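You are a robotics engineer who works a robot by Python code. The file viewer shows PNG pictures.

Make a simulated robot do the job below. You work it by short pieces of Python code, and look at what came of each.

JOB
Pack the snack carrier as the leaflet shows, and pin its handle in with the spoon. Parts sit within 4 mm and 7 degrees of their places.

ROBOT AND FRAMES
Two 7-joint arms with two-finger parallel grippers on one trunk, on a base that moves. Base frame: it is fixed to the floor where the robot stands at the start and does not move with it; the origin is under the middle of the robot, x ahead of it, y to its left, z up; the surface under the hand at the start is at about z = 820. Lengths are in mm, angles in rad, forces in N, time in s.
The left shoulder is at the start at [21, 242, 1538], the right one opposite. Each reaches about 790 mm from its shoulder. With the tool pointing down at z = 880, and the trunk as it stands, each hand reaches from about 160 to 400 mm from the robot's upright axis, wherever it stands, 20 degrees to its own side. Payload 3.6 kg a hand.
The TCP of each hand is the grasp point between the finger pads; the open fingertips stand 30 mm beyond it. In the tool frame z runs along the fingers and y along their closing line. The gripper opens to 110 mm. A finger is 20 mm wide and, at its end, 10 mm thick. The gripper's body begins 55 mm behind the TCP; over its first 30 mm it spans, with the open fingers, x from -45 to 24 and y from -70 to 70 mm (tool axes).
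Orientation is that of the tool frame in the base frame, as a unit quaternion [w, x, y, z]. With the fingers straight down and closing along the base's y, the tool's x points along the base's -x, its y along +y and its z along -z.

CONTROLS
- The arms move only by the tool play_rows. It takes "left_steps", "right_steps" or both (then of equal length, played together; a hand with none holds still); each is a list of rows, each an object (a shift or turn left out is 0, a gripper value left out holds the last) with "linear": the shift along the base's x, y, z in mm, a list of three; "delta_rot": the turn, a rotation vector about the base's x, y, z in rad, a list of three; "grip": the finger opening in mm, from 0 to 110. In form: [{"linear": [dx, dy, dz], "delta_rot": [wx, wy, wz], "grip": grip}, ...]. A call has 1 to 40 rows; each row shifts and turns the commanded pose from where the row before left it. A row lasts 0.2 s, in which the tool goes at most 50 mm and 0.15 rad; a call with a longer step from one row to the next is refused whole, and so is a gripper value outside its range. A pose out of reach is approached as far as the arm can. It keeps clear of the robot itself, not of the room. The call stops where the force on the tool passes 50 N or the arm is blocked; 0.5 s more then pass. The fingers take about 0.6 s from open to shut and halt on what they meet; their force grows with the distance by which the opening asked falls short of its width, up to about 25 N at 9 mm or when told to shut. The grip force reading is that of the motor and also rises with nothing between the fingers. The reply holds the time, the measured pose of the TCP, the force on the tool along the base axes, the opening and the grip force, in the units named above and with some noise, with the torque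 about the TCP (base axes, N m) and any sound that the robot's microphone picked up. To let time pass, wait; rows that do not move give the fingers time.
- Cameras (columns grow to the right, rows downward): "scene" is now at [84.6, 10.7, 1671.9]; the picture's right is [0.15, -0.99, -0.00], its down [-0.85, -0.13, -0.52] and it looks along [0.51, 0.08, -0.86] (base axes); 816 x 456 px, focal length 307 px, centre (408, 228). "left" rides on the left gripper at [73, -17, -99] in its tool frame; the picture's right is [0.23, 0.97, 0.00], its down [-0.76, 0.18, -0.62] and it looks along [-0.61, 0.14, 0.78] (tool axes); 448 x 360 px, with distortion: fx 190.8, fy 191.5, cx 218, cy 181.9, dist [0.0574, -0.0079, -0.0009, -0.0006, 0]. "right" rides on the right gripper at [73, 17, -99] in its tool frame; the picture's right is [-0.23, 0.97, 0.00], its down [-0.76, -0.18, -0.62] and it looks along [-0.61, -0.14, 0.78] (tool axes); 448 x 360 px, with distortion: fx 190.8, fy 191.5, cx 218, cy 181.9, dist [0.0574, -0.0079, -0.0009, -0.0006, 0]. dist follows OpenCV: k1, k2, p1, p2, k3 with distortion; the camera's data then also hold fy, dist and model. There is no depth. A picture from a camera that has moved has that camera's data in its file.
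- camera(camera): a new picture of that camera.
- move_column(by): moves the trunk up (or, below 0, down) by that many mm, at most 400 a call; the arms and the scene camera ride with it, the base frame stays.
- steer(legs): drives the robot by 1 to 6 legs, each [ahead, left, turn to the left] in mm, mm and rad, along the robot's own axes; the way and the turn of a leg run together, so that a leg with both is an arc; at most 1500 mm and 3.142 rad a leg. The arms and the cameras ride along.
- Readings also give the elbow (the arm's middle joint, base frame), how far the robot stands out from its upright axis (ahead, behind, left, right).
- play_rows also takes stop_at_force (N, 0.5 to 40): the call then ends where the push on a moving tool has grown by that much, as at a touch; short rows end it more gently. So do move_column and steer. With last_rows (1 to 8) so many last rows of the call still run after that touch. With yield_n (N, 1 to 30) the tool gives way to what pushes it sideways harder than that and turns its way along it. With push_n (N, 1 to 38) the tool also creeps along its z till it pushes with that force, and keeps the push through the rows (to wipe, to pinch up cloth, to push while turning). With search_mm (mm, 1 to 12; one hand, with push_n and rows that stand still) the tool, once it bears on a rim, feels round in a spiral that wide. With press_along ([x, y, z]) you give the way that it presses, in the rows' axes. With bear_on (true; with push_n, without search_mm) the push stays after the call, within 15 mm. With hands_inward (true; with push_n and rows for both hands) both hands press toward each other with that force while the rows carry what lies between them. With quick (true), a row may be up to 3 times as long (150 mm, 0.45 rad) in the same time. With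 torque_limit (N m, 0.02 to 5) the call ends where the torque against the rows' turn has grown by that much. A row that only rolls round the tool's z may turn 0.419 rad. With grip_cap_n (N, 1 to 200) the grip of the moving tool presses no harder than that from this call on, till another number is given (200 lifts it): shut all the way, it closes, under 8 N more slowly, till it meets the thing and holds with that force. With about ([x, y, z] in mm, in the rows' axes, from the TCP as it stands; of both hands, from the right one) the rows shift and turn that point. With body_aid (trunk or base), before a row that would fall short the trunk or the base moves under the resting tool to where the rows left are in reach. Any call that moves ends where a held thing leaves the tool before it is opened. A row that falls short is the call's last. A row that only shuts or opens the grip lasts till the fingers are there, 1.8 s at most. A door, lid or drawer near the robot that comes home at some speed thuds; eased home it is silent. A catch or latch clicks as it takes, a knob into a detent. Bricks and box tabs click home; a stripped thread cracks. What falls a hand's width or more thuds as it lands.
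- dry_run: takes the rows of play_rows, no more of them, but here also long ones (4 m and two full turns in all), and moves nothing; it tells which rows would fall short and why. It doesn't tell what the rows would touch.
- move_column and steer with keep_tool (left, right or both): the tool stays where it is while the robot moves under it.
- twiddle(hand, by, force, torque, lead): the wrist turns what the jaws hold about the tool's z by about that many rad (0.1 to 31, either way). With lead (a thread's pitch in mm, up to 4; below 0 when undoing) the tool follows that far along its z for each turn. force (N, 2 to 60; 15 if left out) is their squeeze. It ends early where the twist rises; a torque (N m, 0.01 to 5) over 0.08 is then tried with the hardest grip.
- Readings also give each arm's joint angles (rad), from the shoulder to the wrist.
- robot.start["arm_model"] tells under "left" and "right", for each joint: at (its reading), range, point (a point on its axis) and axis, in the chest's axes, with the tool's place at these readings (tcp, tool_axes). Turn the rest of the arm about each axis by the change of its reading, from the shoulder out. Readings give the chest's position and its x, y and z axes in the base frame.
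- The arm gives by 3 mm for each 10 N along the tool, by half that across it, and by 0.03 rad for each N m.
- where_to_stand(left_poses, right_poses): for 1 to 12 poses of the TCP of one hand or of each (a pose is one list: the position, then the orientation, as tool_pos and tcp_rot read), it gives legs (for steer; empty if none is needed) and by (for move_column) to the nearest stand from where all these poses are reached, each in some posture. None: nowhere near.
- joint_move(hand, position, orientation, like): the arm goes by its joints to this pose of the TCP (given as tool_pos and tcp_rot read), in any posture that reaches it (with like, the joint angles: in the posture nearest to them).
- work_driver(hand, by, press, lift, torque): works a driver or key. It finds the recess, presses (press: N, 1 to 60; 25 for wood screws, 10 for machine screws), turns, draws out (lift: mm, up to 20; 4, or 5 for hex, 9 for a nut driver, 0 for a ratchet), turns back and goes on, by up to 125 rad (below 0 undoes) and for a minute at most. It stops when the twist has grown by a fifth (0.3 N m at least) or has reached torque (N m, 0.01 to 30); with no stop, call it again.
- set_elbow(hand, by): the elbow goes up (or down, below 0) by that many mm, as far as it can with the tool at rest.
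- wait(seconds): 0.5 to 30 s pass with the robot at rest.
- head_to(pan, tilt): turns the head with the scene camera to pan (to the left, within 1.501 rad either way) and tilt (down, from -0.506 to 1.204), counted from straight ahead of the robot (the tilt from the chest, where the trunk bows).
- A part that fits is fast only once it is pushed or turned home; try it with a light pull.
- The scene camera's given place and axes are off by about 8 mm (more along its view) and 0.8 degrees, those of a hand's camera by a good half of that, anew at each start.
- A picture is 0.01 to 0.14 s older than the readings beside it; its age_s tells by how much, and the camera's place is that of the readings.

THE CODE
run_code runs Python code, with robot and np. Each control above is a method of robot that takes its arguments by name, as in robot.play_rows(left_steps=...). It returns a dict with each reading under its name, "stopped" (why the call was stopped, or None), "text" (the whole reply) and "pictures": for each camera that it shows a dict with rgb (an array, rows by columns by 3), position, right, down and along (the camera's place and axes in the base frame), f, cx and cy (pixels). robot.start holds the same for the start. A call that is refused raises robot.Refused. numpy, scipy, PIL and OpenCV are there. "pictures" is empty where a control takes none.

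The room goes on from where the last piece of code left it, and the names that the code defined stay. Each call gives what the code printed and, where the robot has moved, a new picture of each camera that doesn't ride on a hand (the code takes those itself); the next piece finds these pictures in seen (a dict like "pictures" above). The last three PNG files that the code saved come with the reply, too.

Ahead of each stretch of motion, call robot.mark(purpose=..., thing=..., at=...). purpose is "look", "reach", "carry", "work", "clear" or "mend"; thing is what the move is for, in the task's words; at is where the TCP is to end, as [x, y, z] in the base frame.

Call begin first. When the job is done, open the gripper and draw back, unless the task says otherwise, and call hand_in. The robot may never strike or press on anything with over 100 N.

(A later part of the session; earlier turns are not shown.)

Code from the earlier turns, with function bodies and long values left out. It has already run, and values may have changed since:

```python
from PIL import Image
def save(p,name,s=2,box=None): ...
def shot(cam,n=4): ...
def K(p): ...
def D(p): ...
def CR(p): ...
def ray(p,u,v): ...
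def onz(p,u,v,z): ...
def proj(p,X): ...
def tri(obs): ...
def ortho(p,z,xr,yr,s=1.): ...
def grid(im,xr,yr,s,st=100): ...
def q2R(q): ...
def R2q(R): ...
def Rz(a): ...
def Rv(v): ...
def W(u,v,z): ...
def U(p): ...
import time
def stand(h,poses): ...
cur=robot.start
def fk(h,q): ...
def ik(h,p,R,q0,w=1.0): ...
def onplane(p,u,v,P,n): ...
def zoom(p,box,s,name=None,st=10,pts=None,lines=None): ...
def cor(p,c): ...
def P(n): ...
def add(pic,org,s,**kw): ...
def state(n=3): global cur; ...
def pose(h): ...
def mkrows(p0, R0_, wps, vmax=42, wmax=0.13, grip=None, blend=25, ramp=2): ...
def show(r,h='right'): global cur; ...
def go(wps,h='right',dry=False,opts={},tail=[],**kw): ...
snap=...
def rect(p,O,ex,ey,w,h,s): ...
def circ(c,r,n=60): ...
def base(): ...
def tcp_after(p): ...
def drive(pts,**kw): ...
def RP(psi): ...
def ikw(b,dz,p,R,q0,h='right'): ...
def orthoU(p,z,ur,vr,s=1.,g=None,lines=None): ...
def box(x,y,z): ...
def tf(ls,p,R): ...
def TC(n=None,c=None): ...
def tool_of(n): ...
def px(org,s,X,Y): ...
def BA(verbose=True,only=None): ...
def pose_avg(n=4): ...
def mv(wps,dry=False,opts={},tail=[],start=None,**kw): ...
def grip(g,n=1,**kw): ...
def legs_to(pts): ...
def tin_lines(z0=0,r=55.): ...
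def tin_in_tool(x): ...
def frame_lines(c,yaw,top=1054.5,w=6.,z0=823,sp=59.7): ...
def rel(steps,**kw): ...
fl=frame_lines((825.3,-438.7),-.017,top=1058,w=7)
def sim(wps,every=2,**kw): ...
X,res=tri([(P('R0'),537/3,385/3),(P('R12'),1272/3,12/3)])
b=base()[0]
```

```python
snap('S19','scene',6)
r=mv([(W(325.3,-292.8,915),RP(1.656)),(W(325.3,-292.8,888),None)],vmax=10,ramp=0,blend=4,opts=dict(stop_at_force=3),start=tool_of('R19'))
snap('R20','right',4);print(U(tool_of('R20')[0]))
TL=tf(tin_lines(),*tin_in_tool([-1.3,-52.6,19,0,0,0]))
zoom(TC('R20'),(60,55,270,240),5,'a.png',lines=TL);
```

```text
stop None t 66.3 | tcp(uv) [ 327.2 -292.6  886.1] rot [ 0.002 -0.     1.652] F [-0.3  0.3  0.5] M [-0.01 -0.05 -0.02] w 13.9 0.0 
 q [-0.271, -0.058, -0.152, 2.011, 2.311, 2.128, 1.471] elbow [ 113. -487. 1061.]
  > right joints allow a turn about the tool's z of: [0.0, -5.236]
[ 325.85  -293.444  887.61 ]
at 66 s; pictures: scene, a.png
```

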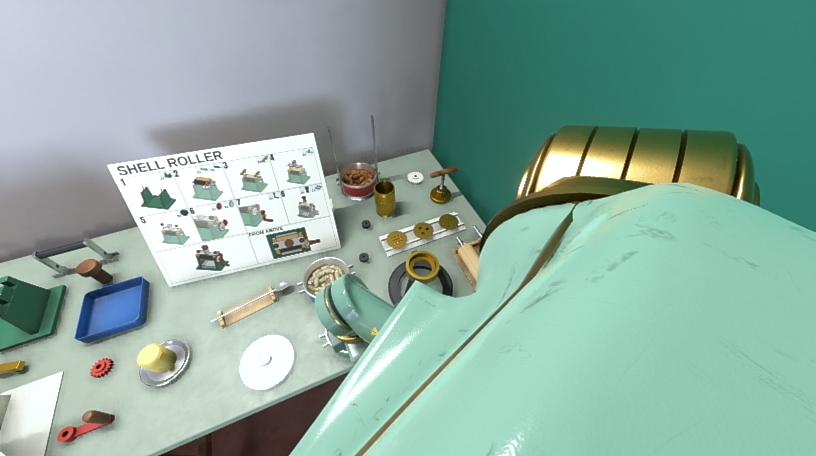

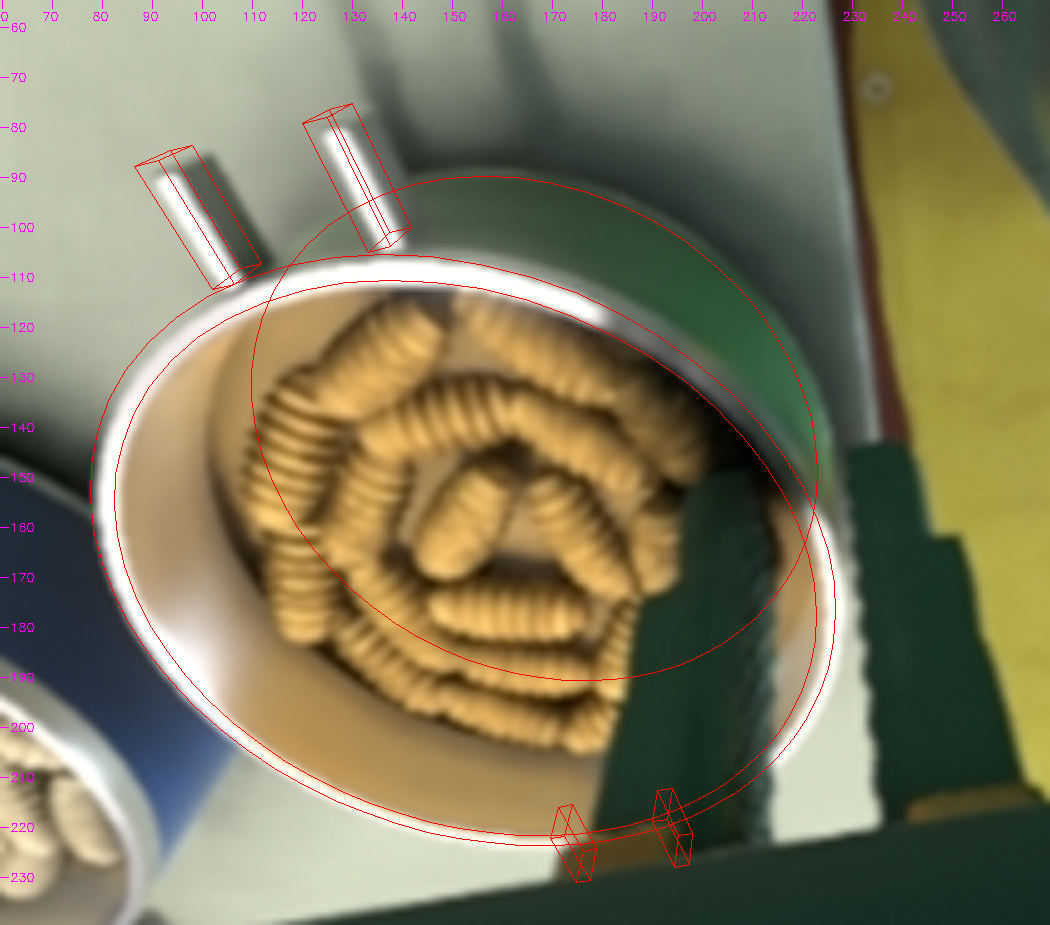

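```python
r=robot.play_rows(right_steps=[dict(grip=0),dict(grip=0)]);show(r)
assert 3<r['right_width']<6 and r['right_finger_force']>20
robot.mark(purpose='carry',thing='green tin',at=W(772,-439,937).round().tolist())
p,R=pose('right')
r=mv([(p+W(5,0,85),R),(W(610,-439,1136),RP(1.558))],vmax=40,blend=35)
assert r['stopped'] is None
b=base()[0];drive([(154,b[1],b[2])])
time.sleep(.5)
snap('R21','right',6);snap('S21','scene',4);print(U(tool_of('R21')[0]))
zoom(P('R21'),(60,30,270,240),6,'a.png',lines=fl+tf(TL,*tool_of('R21')));
```

```text
stop None t 67.0 | tcp(uv) [ 327.2 -292.3  886.4] rot [ 0.002 -0.     1.655] F [-0.4  0.9  0.5] M [ 0.02 -0.04  0.09] w 4.4 25.0 
 q [-0.271, -0.058, -0.154, 2.012, 2.309, 2.128, 1.471] elbow [ 113. -487. 1061.]
  > left_mean force: [-0.22, -0.16, -0.21]
  > right_mean force: [-0.04, 0.35, 0.3]
  > right joints allow a turn about the tool's z of: [0.0, -5.236]
stop None t 70.2 | tcp(uv) [ 609.2 -438.9 1138.7] rot [-0.007  0.001  1.563] F [ 0.8 -0.2 -2.1] M [ 0.02  0.1  -0.01] w 4.4 25.2 
 q [0.478, 0.913, -0.066, 1.738, 2.848, 2.847, 1.089] elbow [ 407. -610. 1206.]
  > right joints allow a turn about the tool's z of: [1.92, -4.014]
stop None t 72.5 | tcp(uv) [ 750.8 -438.  1136.7] rot [-0.004  0.     1.566] F [-0.6  0.9 -2.4] M [0.03 0.13 0.01] w 4.4 24.0 
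 q [0.473, 0.922, -0.073, 1.772, 2.848, 2.866, 1.103] elbow [ 545. -612. 1205.]
base (array([ 159.023, -284.807,    0.605]), array([ 173.206, -283.024, 1369.3  ,    0.603])) [464.0, 307.0, 601.0, 568.0]
[ 748.507 -437.152 1136.795]
at 72 s; pictures: scene, a.png
```

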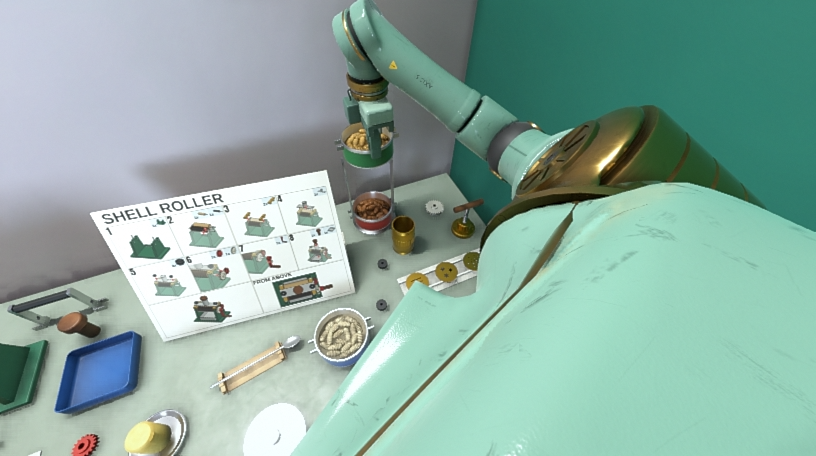

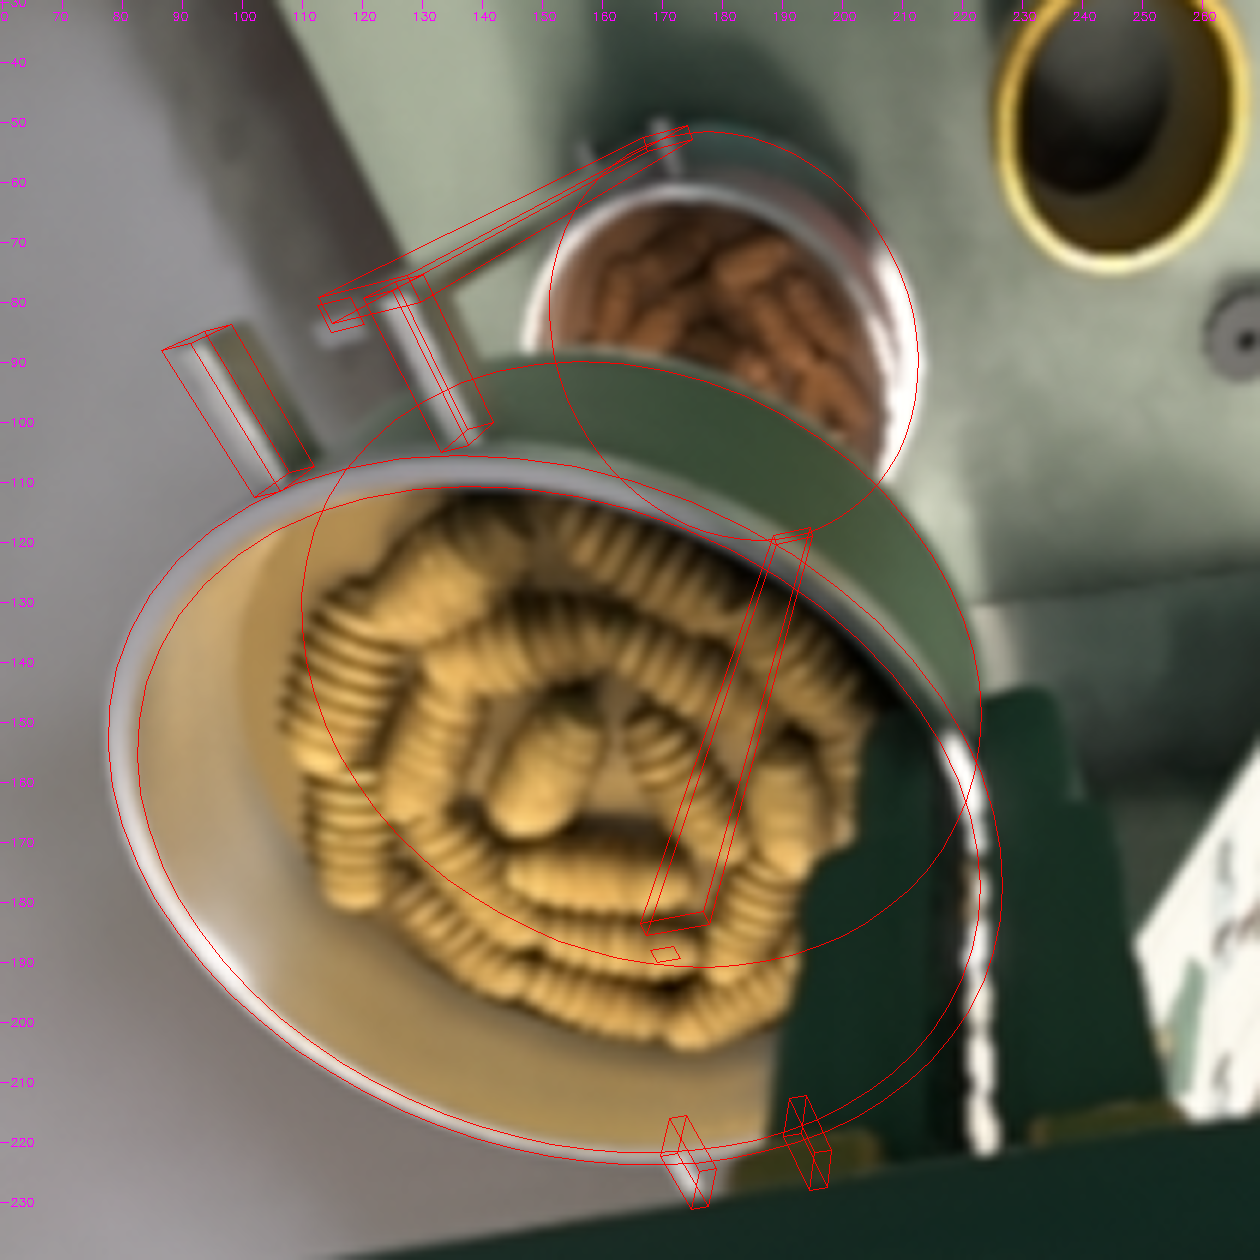

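```python
r=rel([(11,-.4,-3,-.005),(11.6,-.3,-5,-.005),(0,0,-12),(0,0,-12),(0,0,-10)],stop_at_force=3)
snap('R22','right',6);snap('S22','scene',4);print(U(tool_of('R22')[0]))
def post_in_tool(ztop,dx=0,dy=0):
    L=box([-1.3+58+dx,-1.3+61.4+dx],[-59.6+dy,-45.6+dy],[ztop+10,ztop+230])+box([56.7+dx,60.1+dx],[-55.1+dy,-50.1+dy],[ztop,ztop])
    a=np.linspace(0,6.3,20);L.append(np.c_[0*a+60.1+dx,-52.6+dy+3.5*np.cos(a),ztop+18.5+3.5*np.sin(a)]);return L
zoom(TC('R22'),(70,40,220,130),10,'a.png',lines=post_in_tool(tool_of('R22')[0][2]-1058));
zoom(P('S22'),(320,110,420,200),10,'b.png');
```

```text
stop None t 76.0 | tcp(uv) [ 769.7 -436.9 1096.7] rot [-0.007  0.001  1.556] F [ 0.4 -0.4 -2.8] M [ 0.03  0.1  -0.03] w 4.4 24.9 
 q [0.463, 0.799, -0.028, 1.644, 2.777, 2.738, 1.079] elbow [ 540. -586. 1181.]
  > right joints allow a turn about the tool's z of: [2.094, -4.014]
[ 769.377 -436.571 1095.395]
at 76 s; pictures: scene, a.png, b.png
```

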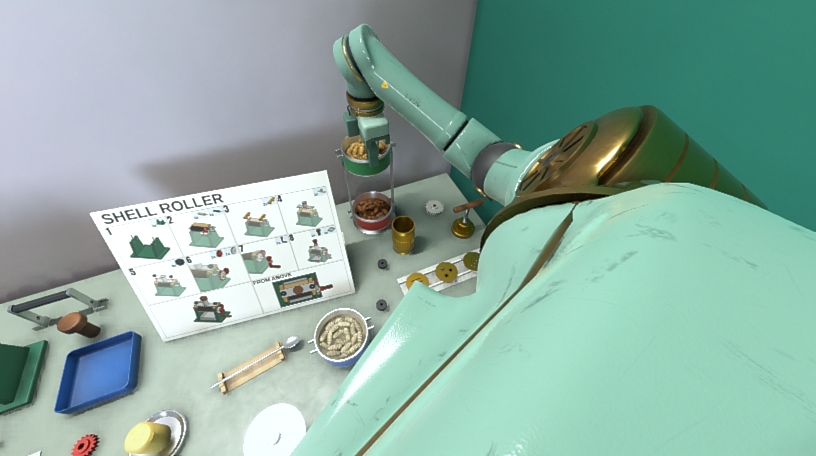

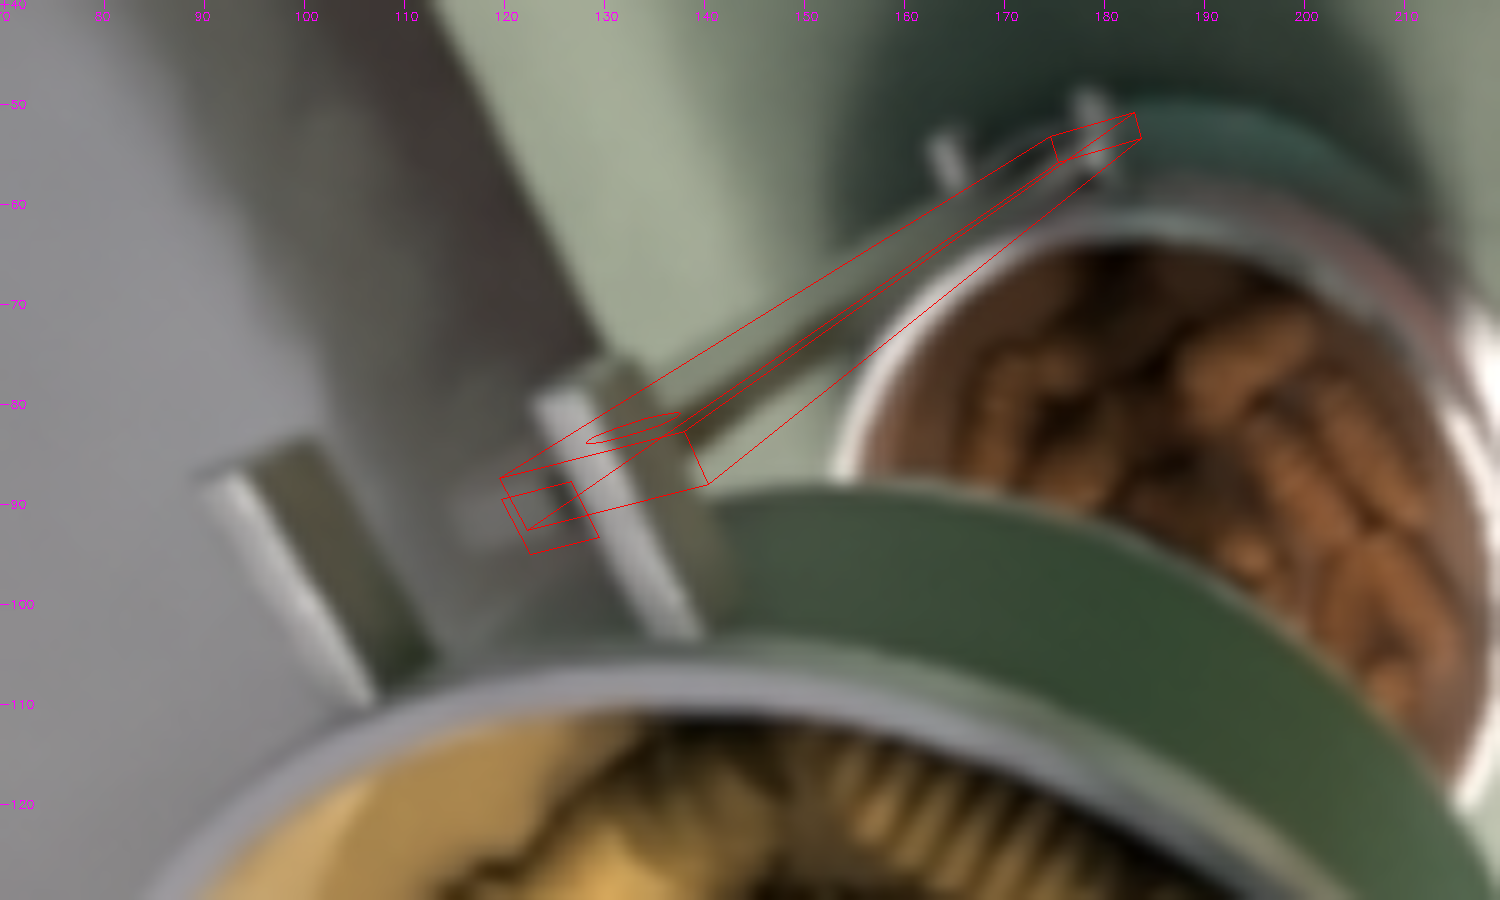

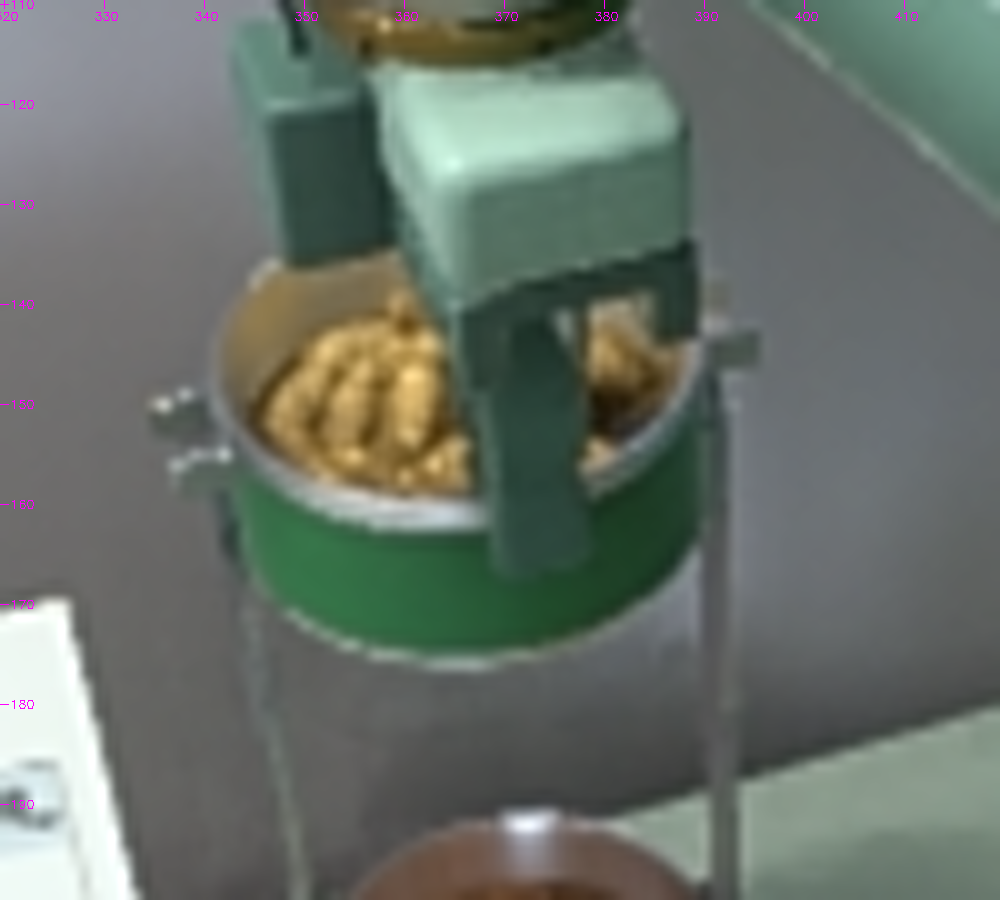

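```python
r=rel([(3.3,-1.2,-3,.003)]+[(0,0,-10)]*16,stop_at_force=3.5)
snap('R23','right',6);snap('S23','scene',4);print(U(tool_of('R23')[0]))
zoom(P('R23'),(0,30,300,240),5,'a.png');zoom(P('S23'),(320,150,420,250),10,'b.png');
```

```text
stop stopped in row 17 (right hand): the force on the tool changed by as much as was asked; the commanded pose now lies on the row's line, as far along as the tool got t 83.3 | tcp(uv) [ 772.2 -439.3  935.8] rot [-0.009  0.001  1.561] F [ 0.5  0.5 -1.4] M [0.   0.02 0.01] w 4.4 25.1 
 q [0.387, 0.295, 0.386, 1.337, 2.477, 2.204, 0.963] elbow [ 478. -478. 1098.]
  > right joints allow a turn about the tool's z of: [2.443, -4.189]
  > stopped in row 17 (right hand): the force on the tool changed by as much as was asked; the commanded pose now lies on the row's line, as far along as the tool got
[ 772.324 -438.543  935.667]
at 83 s; pictures: scene, a.png, b.png
```

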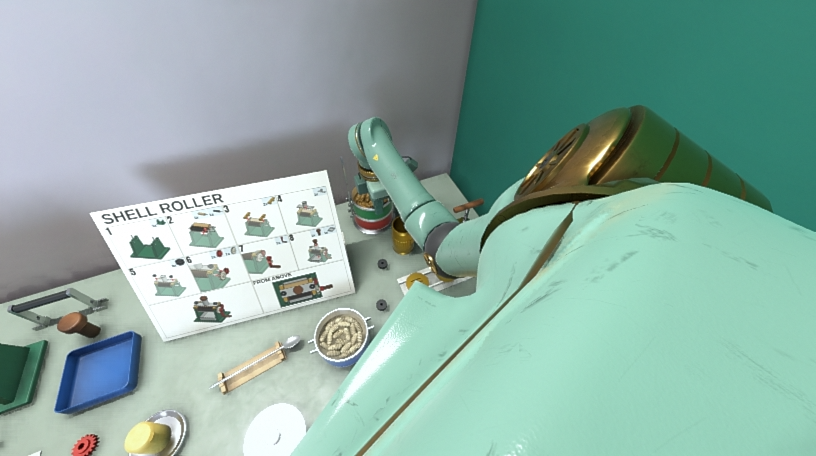

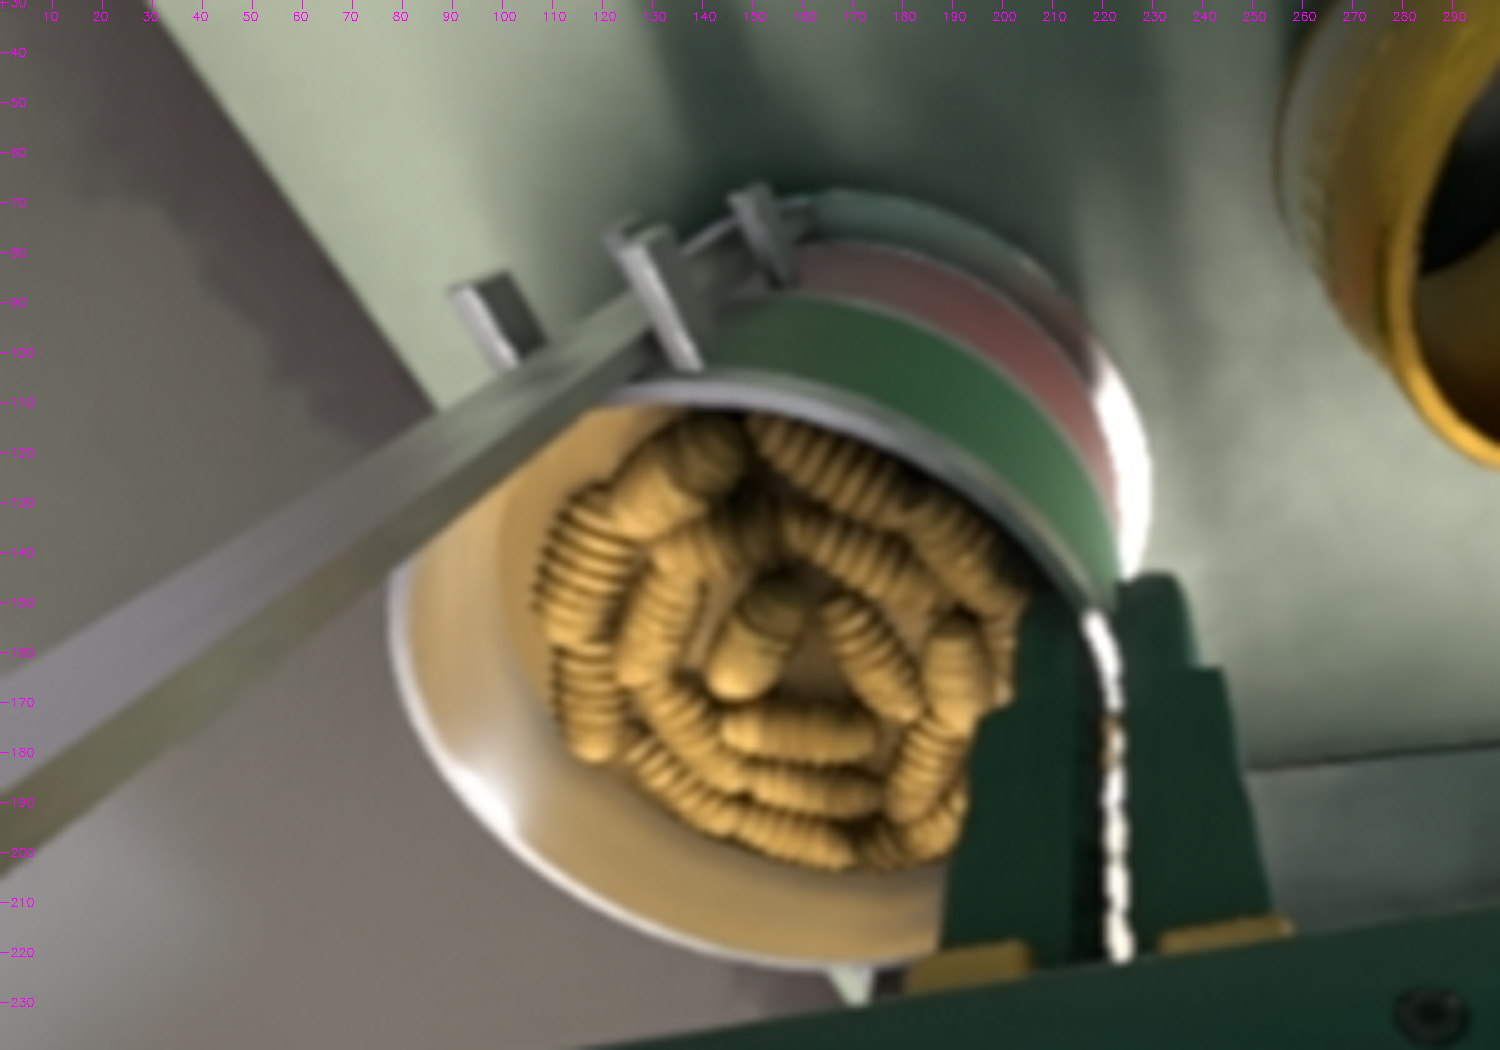

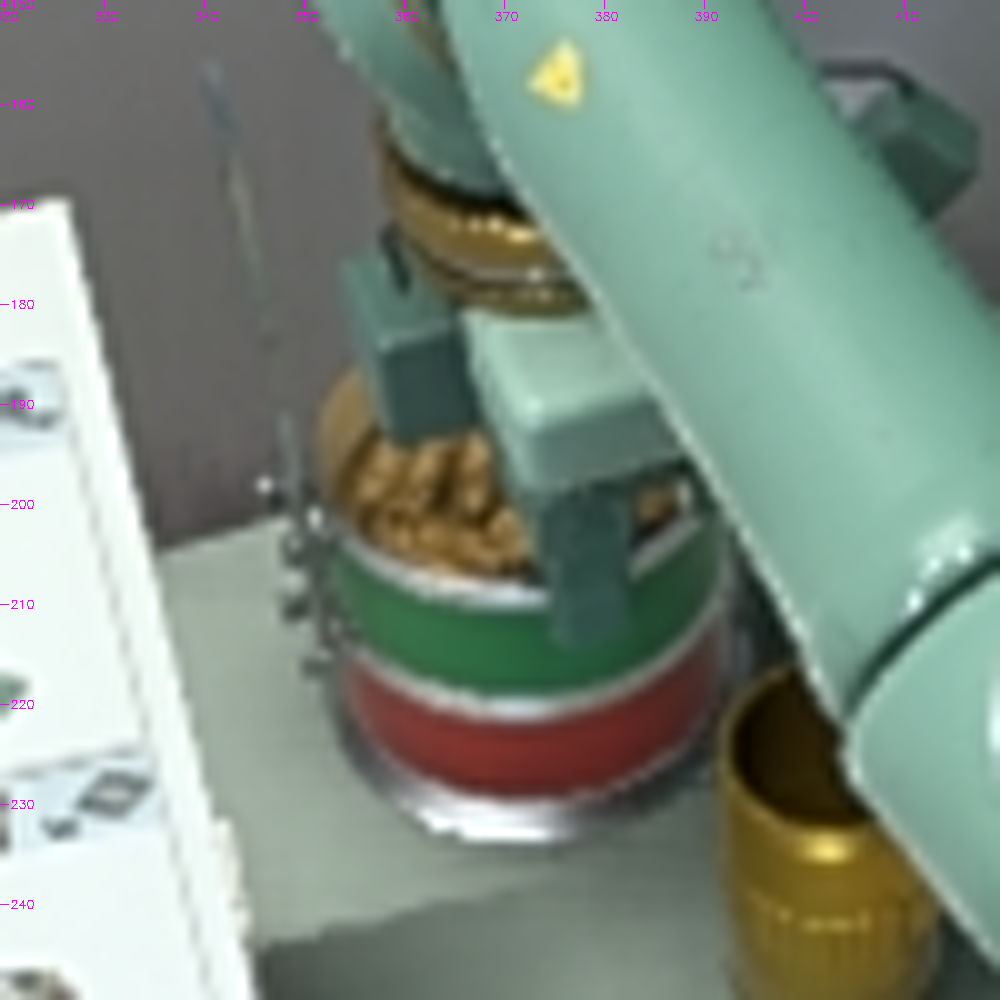

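```python
robot.mark(purpose='clear',thing='green tin',at=W(765,-439,1160).round().tolist())
r=rel([(0,0,0,None,14)])
r=mv([(W(771,-439,1000),RP(1.56)),(W(765,-439,1092),RP(1.61))],vmax=40)
assert r['stopped'] is None
snap('R24','right',6);snap('S24','scene',6)
show(robot.move_column(by=70))
snap('R25','right',6);snap('S25','scene',6)
zoom(P('R24'),(90,30,270,240),6,'a.png',lines=fl);zoom(P('S24'),(320,130,420,250),10,'b.png');
```

```text
stop None t 84.1 | tcp(uv) [ 772.7 -439.4  935.5] rot [-0.009  0.001  1.559] F [ 0.6 -0.2  0.1] M [ 0.01 -0.    0.01] w 14.1 0.1 
 q [0.391, 0.297, 0.386, 1.333, 2.477, 2.206, 0.962] elbow [ 480. -478. 1101.]
  > left_mean force: [0.06, 0.26, 0.06]
  > right_mean force: [-0.6, -0.09, 0.41]
  > right joints allow a turn about the tool's z of: [2.443, -4.189]
stop None t 85.6 | tcp(uv) [ 762.9 -437.9 1093.4] rot [0.005 0.004 1.609] F [-0.4  0.4 -0.3] M [-0.02  0.01 -0.03] w 14.1 0.0 
 q [0.435, 0.749, 0.037, 1.667, 2.588, 2.885, 0.857] elbow [ 531. -579. 1170.]
  > right joints allow a turn about the tool's z of: [2.094, -4.014]
stop None t 87.0 | tcp(uv) [ 765.9 -439.  1162.5] rot [0.007 0.004 1.609] F [ 0.3  0.3 -0.4] M [ 0.01 -0.    0.01] w 14.1 0.1 
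 q [0.447, 0.726, 0.031, 1.627, 2.553, 2.889, 0.829] elbow [ 531. -571. 1236.]
at 87 s; pictures: scene, a.png, b.png
```

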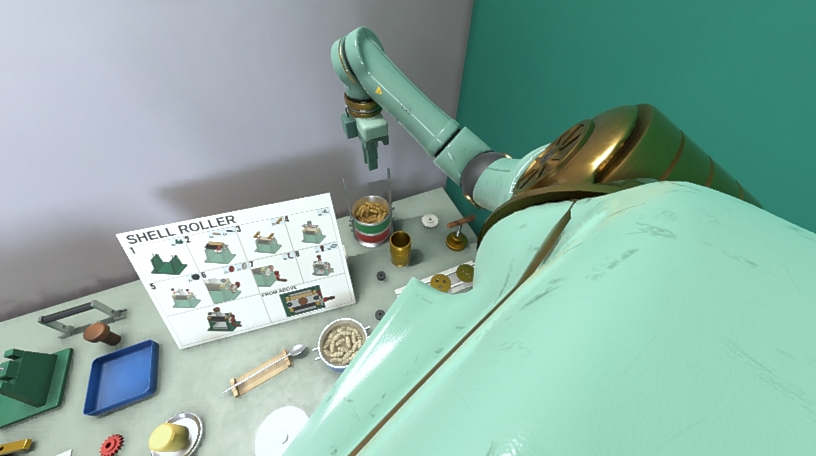

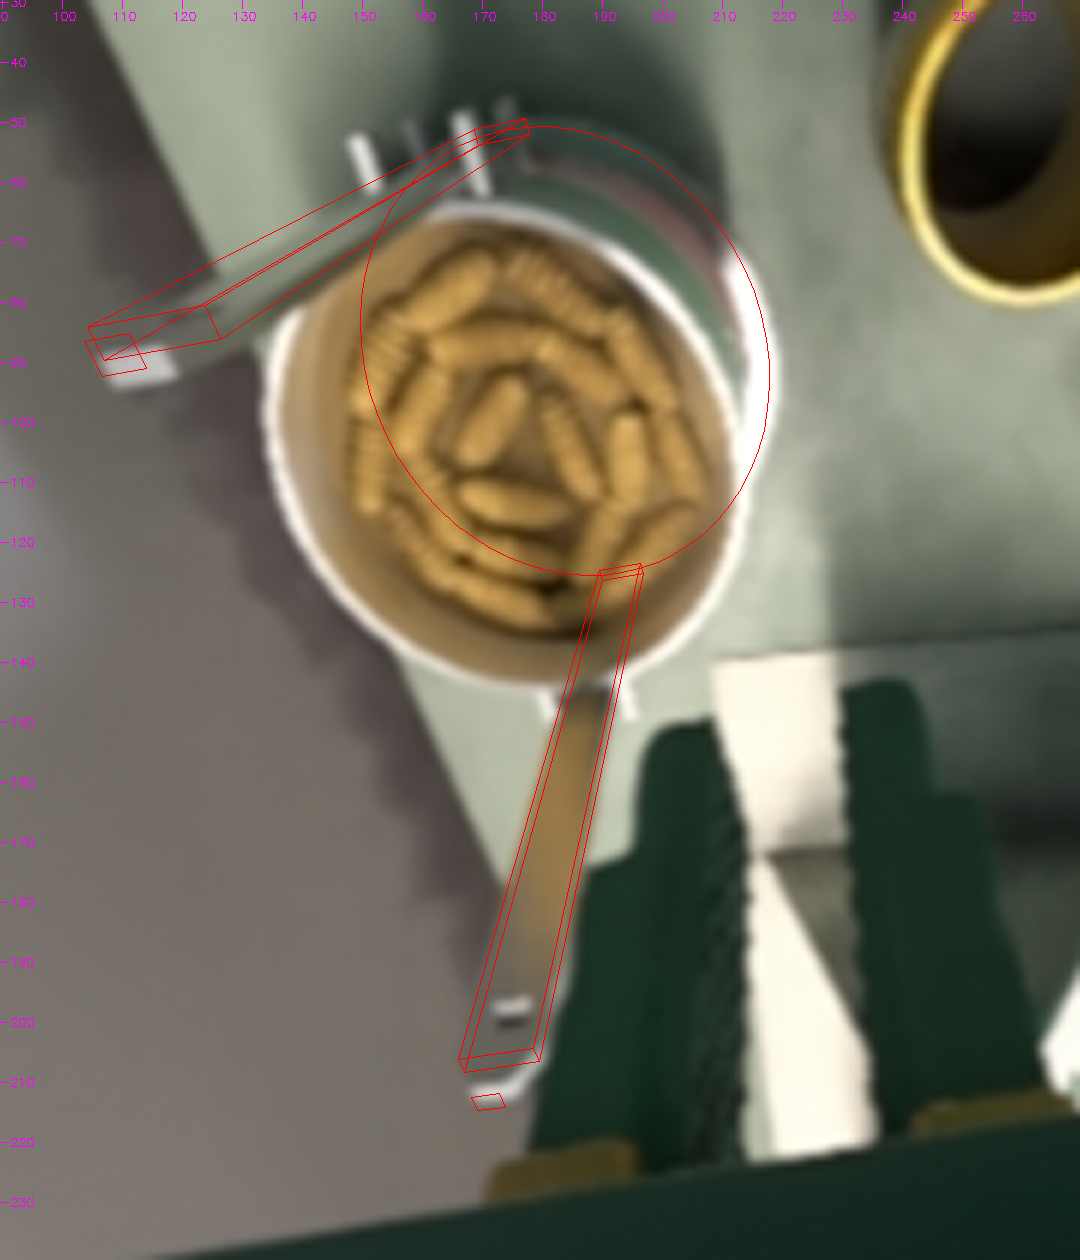

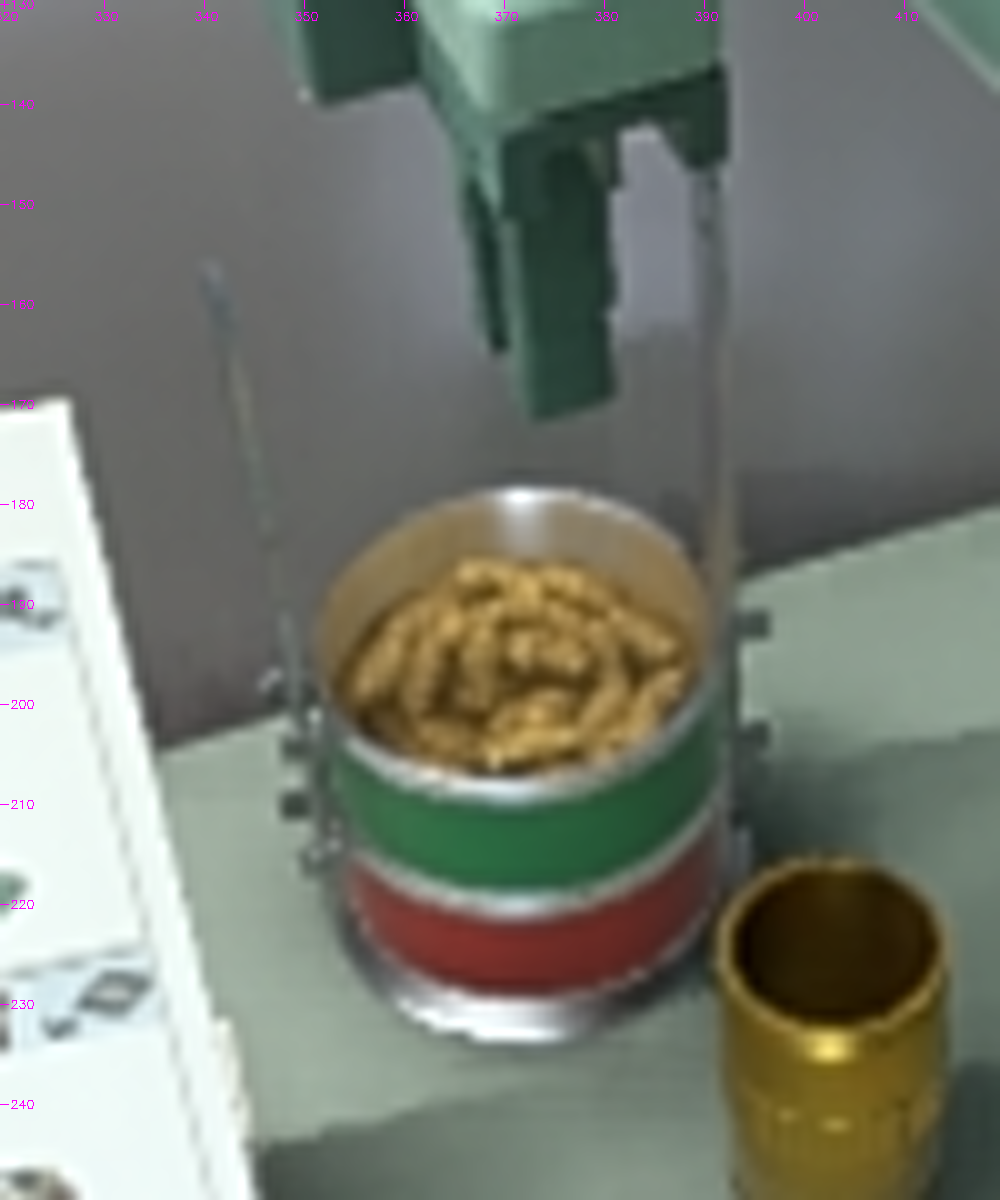

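```python
add('R24',(90,30),6,pR=(141,370),pL=(494,1092),hL=(512,1015))
robot.mark(purpose='reach',thing='yellow tin',at=W(741,614,887).round().tolist())
drive([(-5,380,.6),(115,760,.6)])
time.sleep(.6)
snap('R26','right',6);snap('S26','scene',6);print(U(tool_of('R26')[0]))
Image.fromarray(orthoU(P('R26'),868,(660,880),(470,720),4,20)).save('a.png');save(P('S26'),'b.png',2)
wp=[(W(741,614,945),RP(1.62)),(W(741,614,887),None)]
mv(wp,dry=True);sim(wp)
```

```text
stop None t 94.8 | tcp(uv) [ 732.3  611.2 1164.2] rot [0.003 0.004 1.595] F [ 0.   0.7 -0.1] M [-0.02  0.01 -0.02] w 14.1 0.0 
 q [0.447, 0.728, 0.031, 1.627, 2.553, 2.889, 0.829] elbow [ 497.  483. 1242.]
base (array([126.131, 771.659,   0.584]), array([ 138.57 ,  771.973, 1438.3  ,    0.586])) [478.0, 327.0, 611.0, 551.0]
[ 732.147  612.    1162.373]
9 every row is in reach
0 [ 733.  611. 1151.] [0.43 0.7  0.05 1.62 2.55 2.85 0.84] 0.0 elbow [ 501.  482. 1227.]
2 [ 735.  612. 1085.] [0.38 0.5  0.18 1.52 2.51 2.58 0.87] 0.0 elbow [ 475.  521. 1190.]
4 [ 739.  613. 1006.] [0.38 0.33 0.32 1.31 2.54 2.2  0.95] 0.0 elbow [ 455.  562. 1170.]
6 [741. 614. 927.] [0.44 0.25 0.43 1.   2.61 1.79 1.05] 0.0 elbow [ 458.  589. 1171.]
8 [741. 614. 887.] [0.5  0.25 0.48 0.77 2.65 1.55 1.12] 0.0 elbow [ 471.  598. 1181.]
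at 95 s; pictures: scene, a.png, b.png
```

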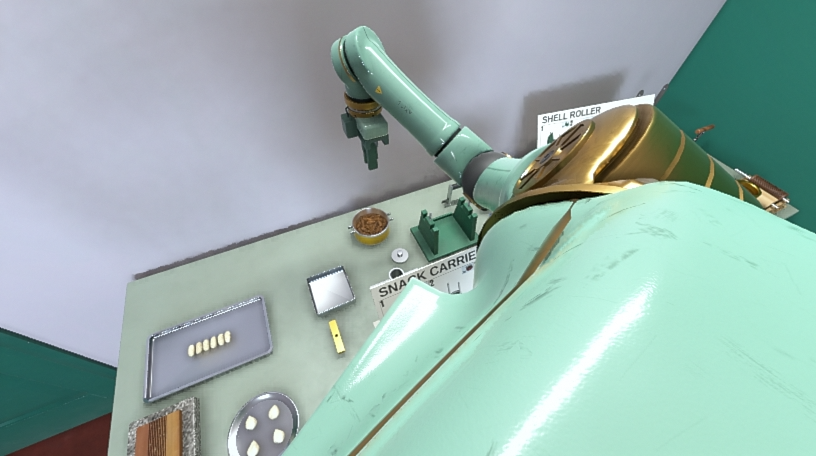

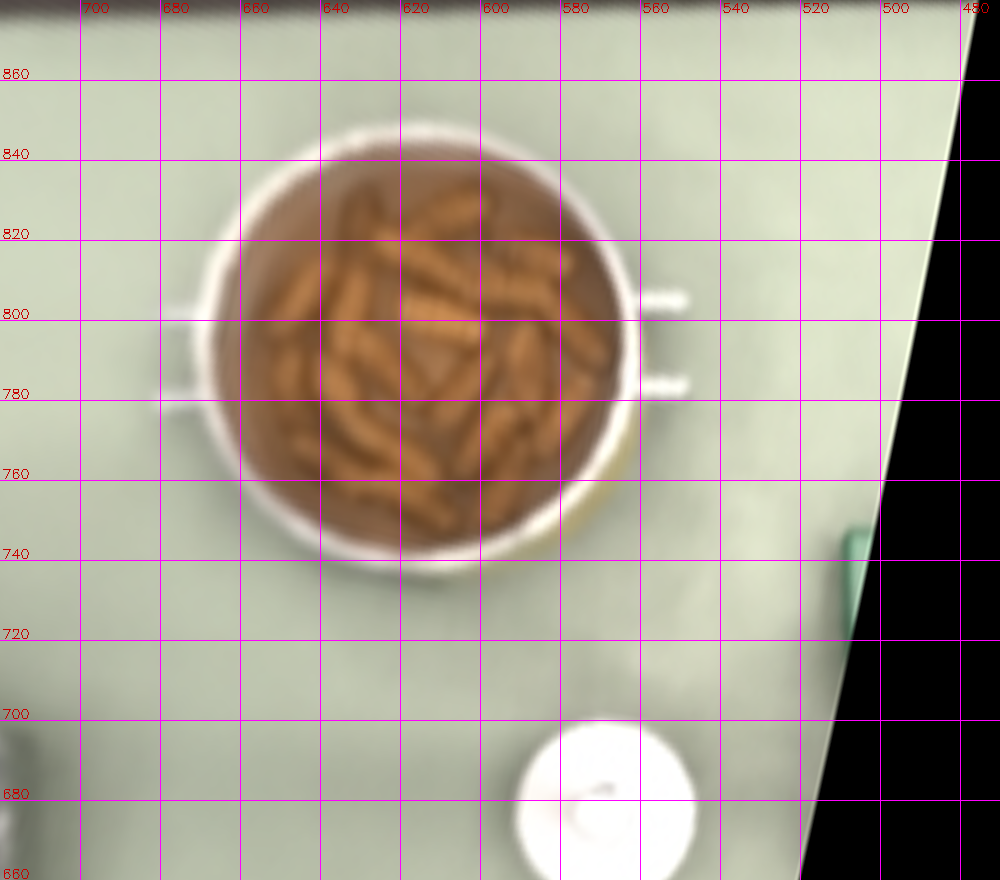

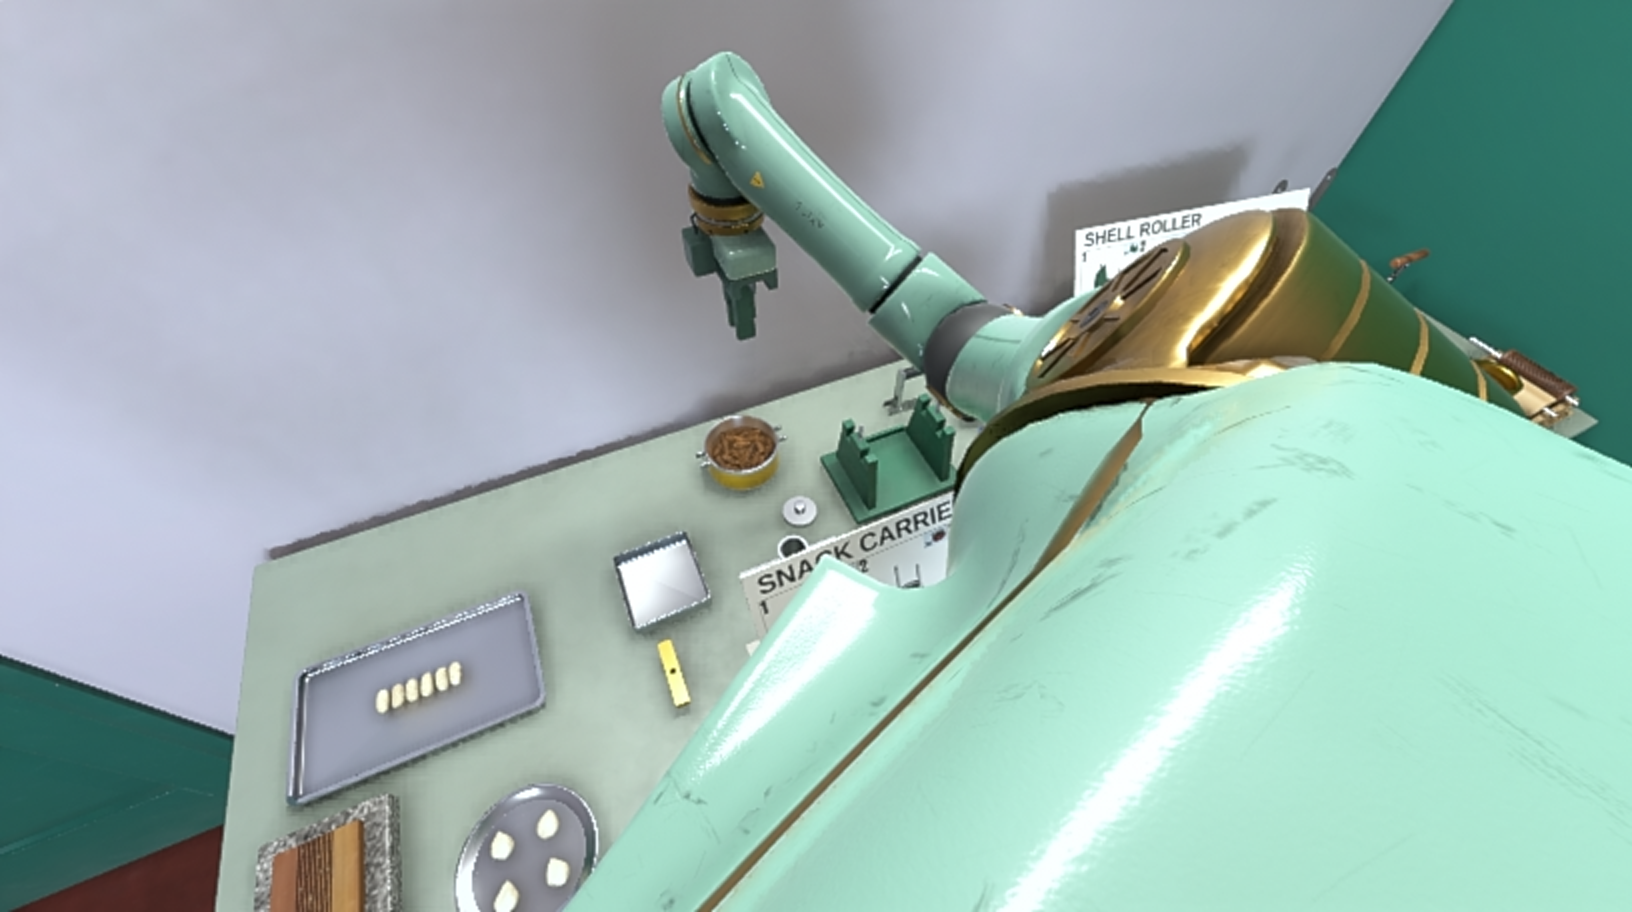

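```python
def sph(p,c,r):
    d=c-p['position'];d/=np.linalg.norm(d);a=np.cross(d,[0,0,1.]);a/=np.linalg.norm(a);b=np.cross(d,a);t=np.linspace(0,6.3,40)
    return c+r*(np.outer(np.cos(t),a)+np.outer(np.sin(t),b))
c=np.array(cur['chest position']);A=np.array(cur['chest axes']).T;pts=fk('right',np.array(cur['right_joint angles']))[2]@A.T+c
p=P('S26');zoom(p,(310,10,560,230),5,'a.png',lines=[sph(p,pts[3],40),sph(p,pts[4],30),sph(p,pts[5],40),pts[1:]])
p=P('S4');e=W(494,856,1127);im1=zoom(p,(320,150,500,300),5,lines=[sph(p,e,40),sph(p,e,70)])
p=P('S10');e=W(492,1009,1297);im2=zoom(p,(150,90,330,240),5,lines=[sph(p,e,40),sph(p,e,70)])
Image.fromarray(np.hstack([im1,im2])).save('b.png')
```

```text
at 95 s; pictures: a.png, b.png
```

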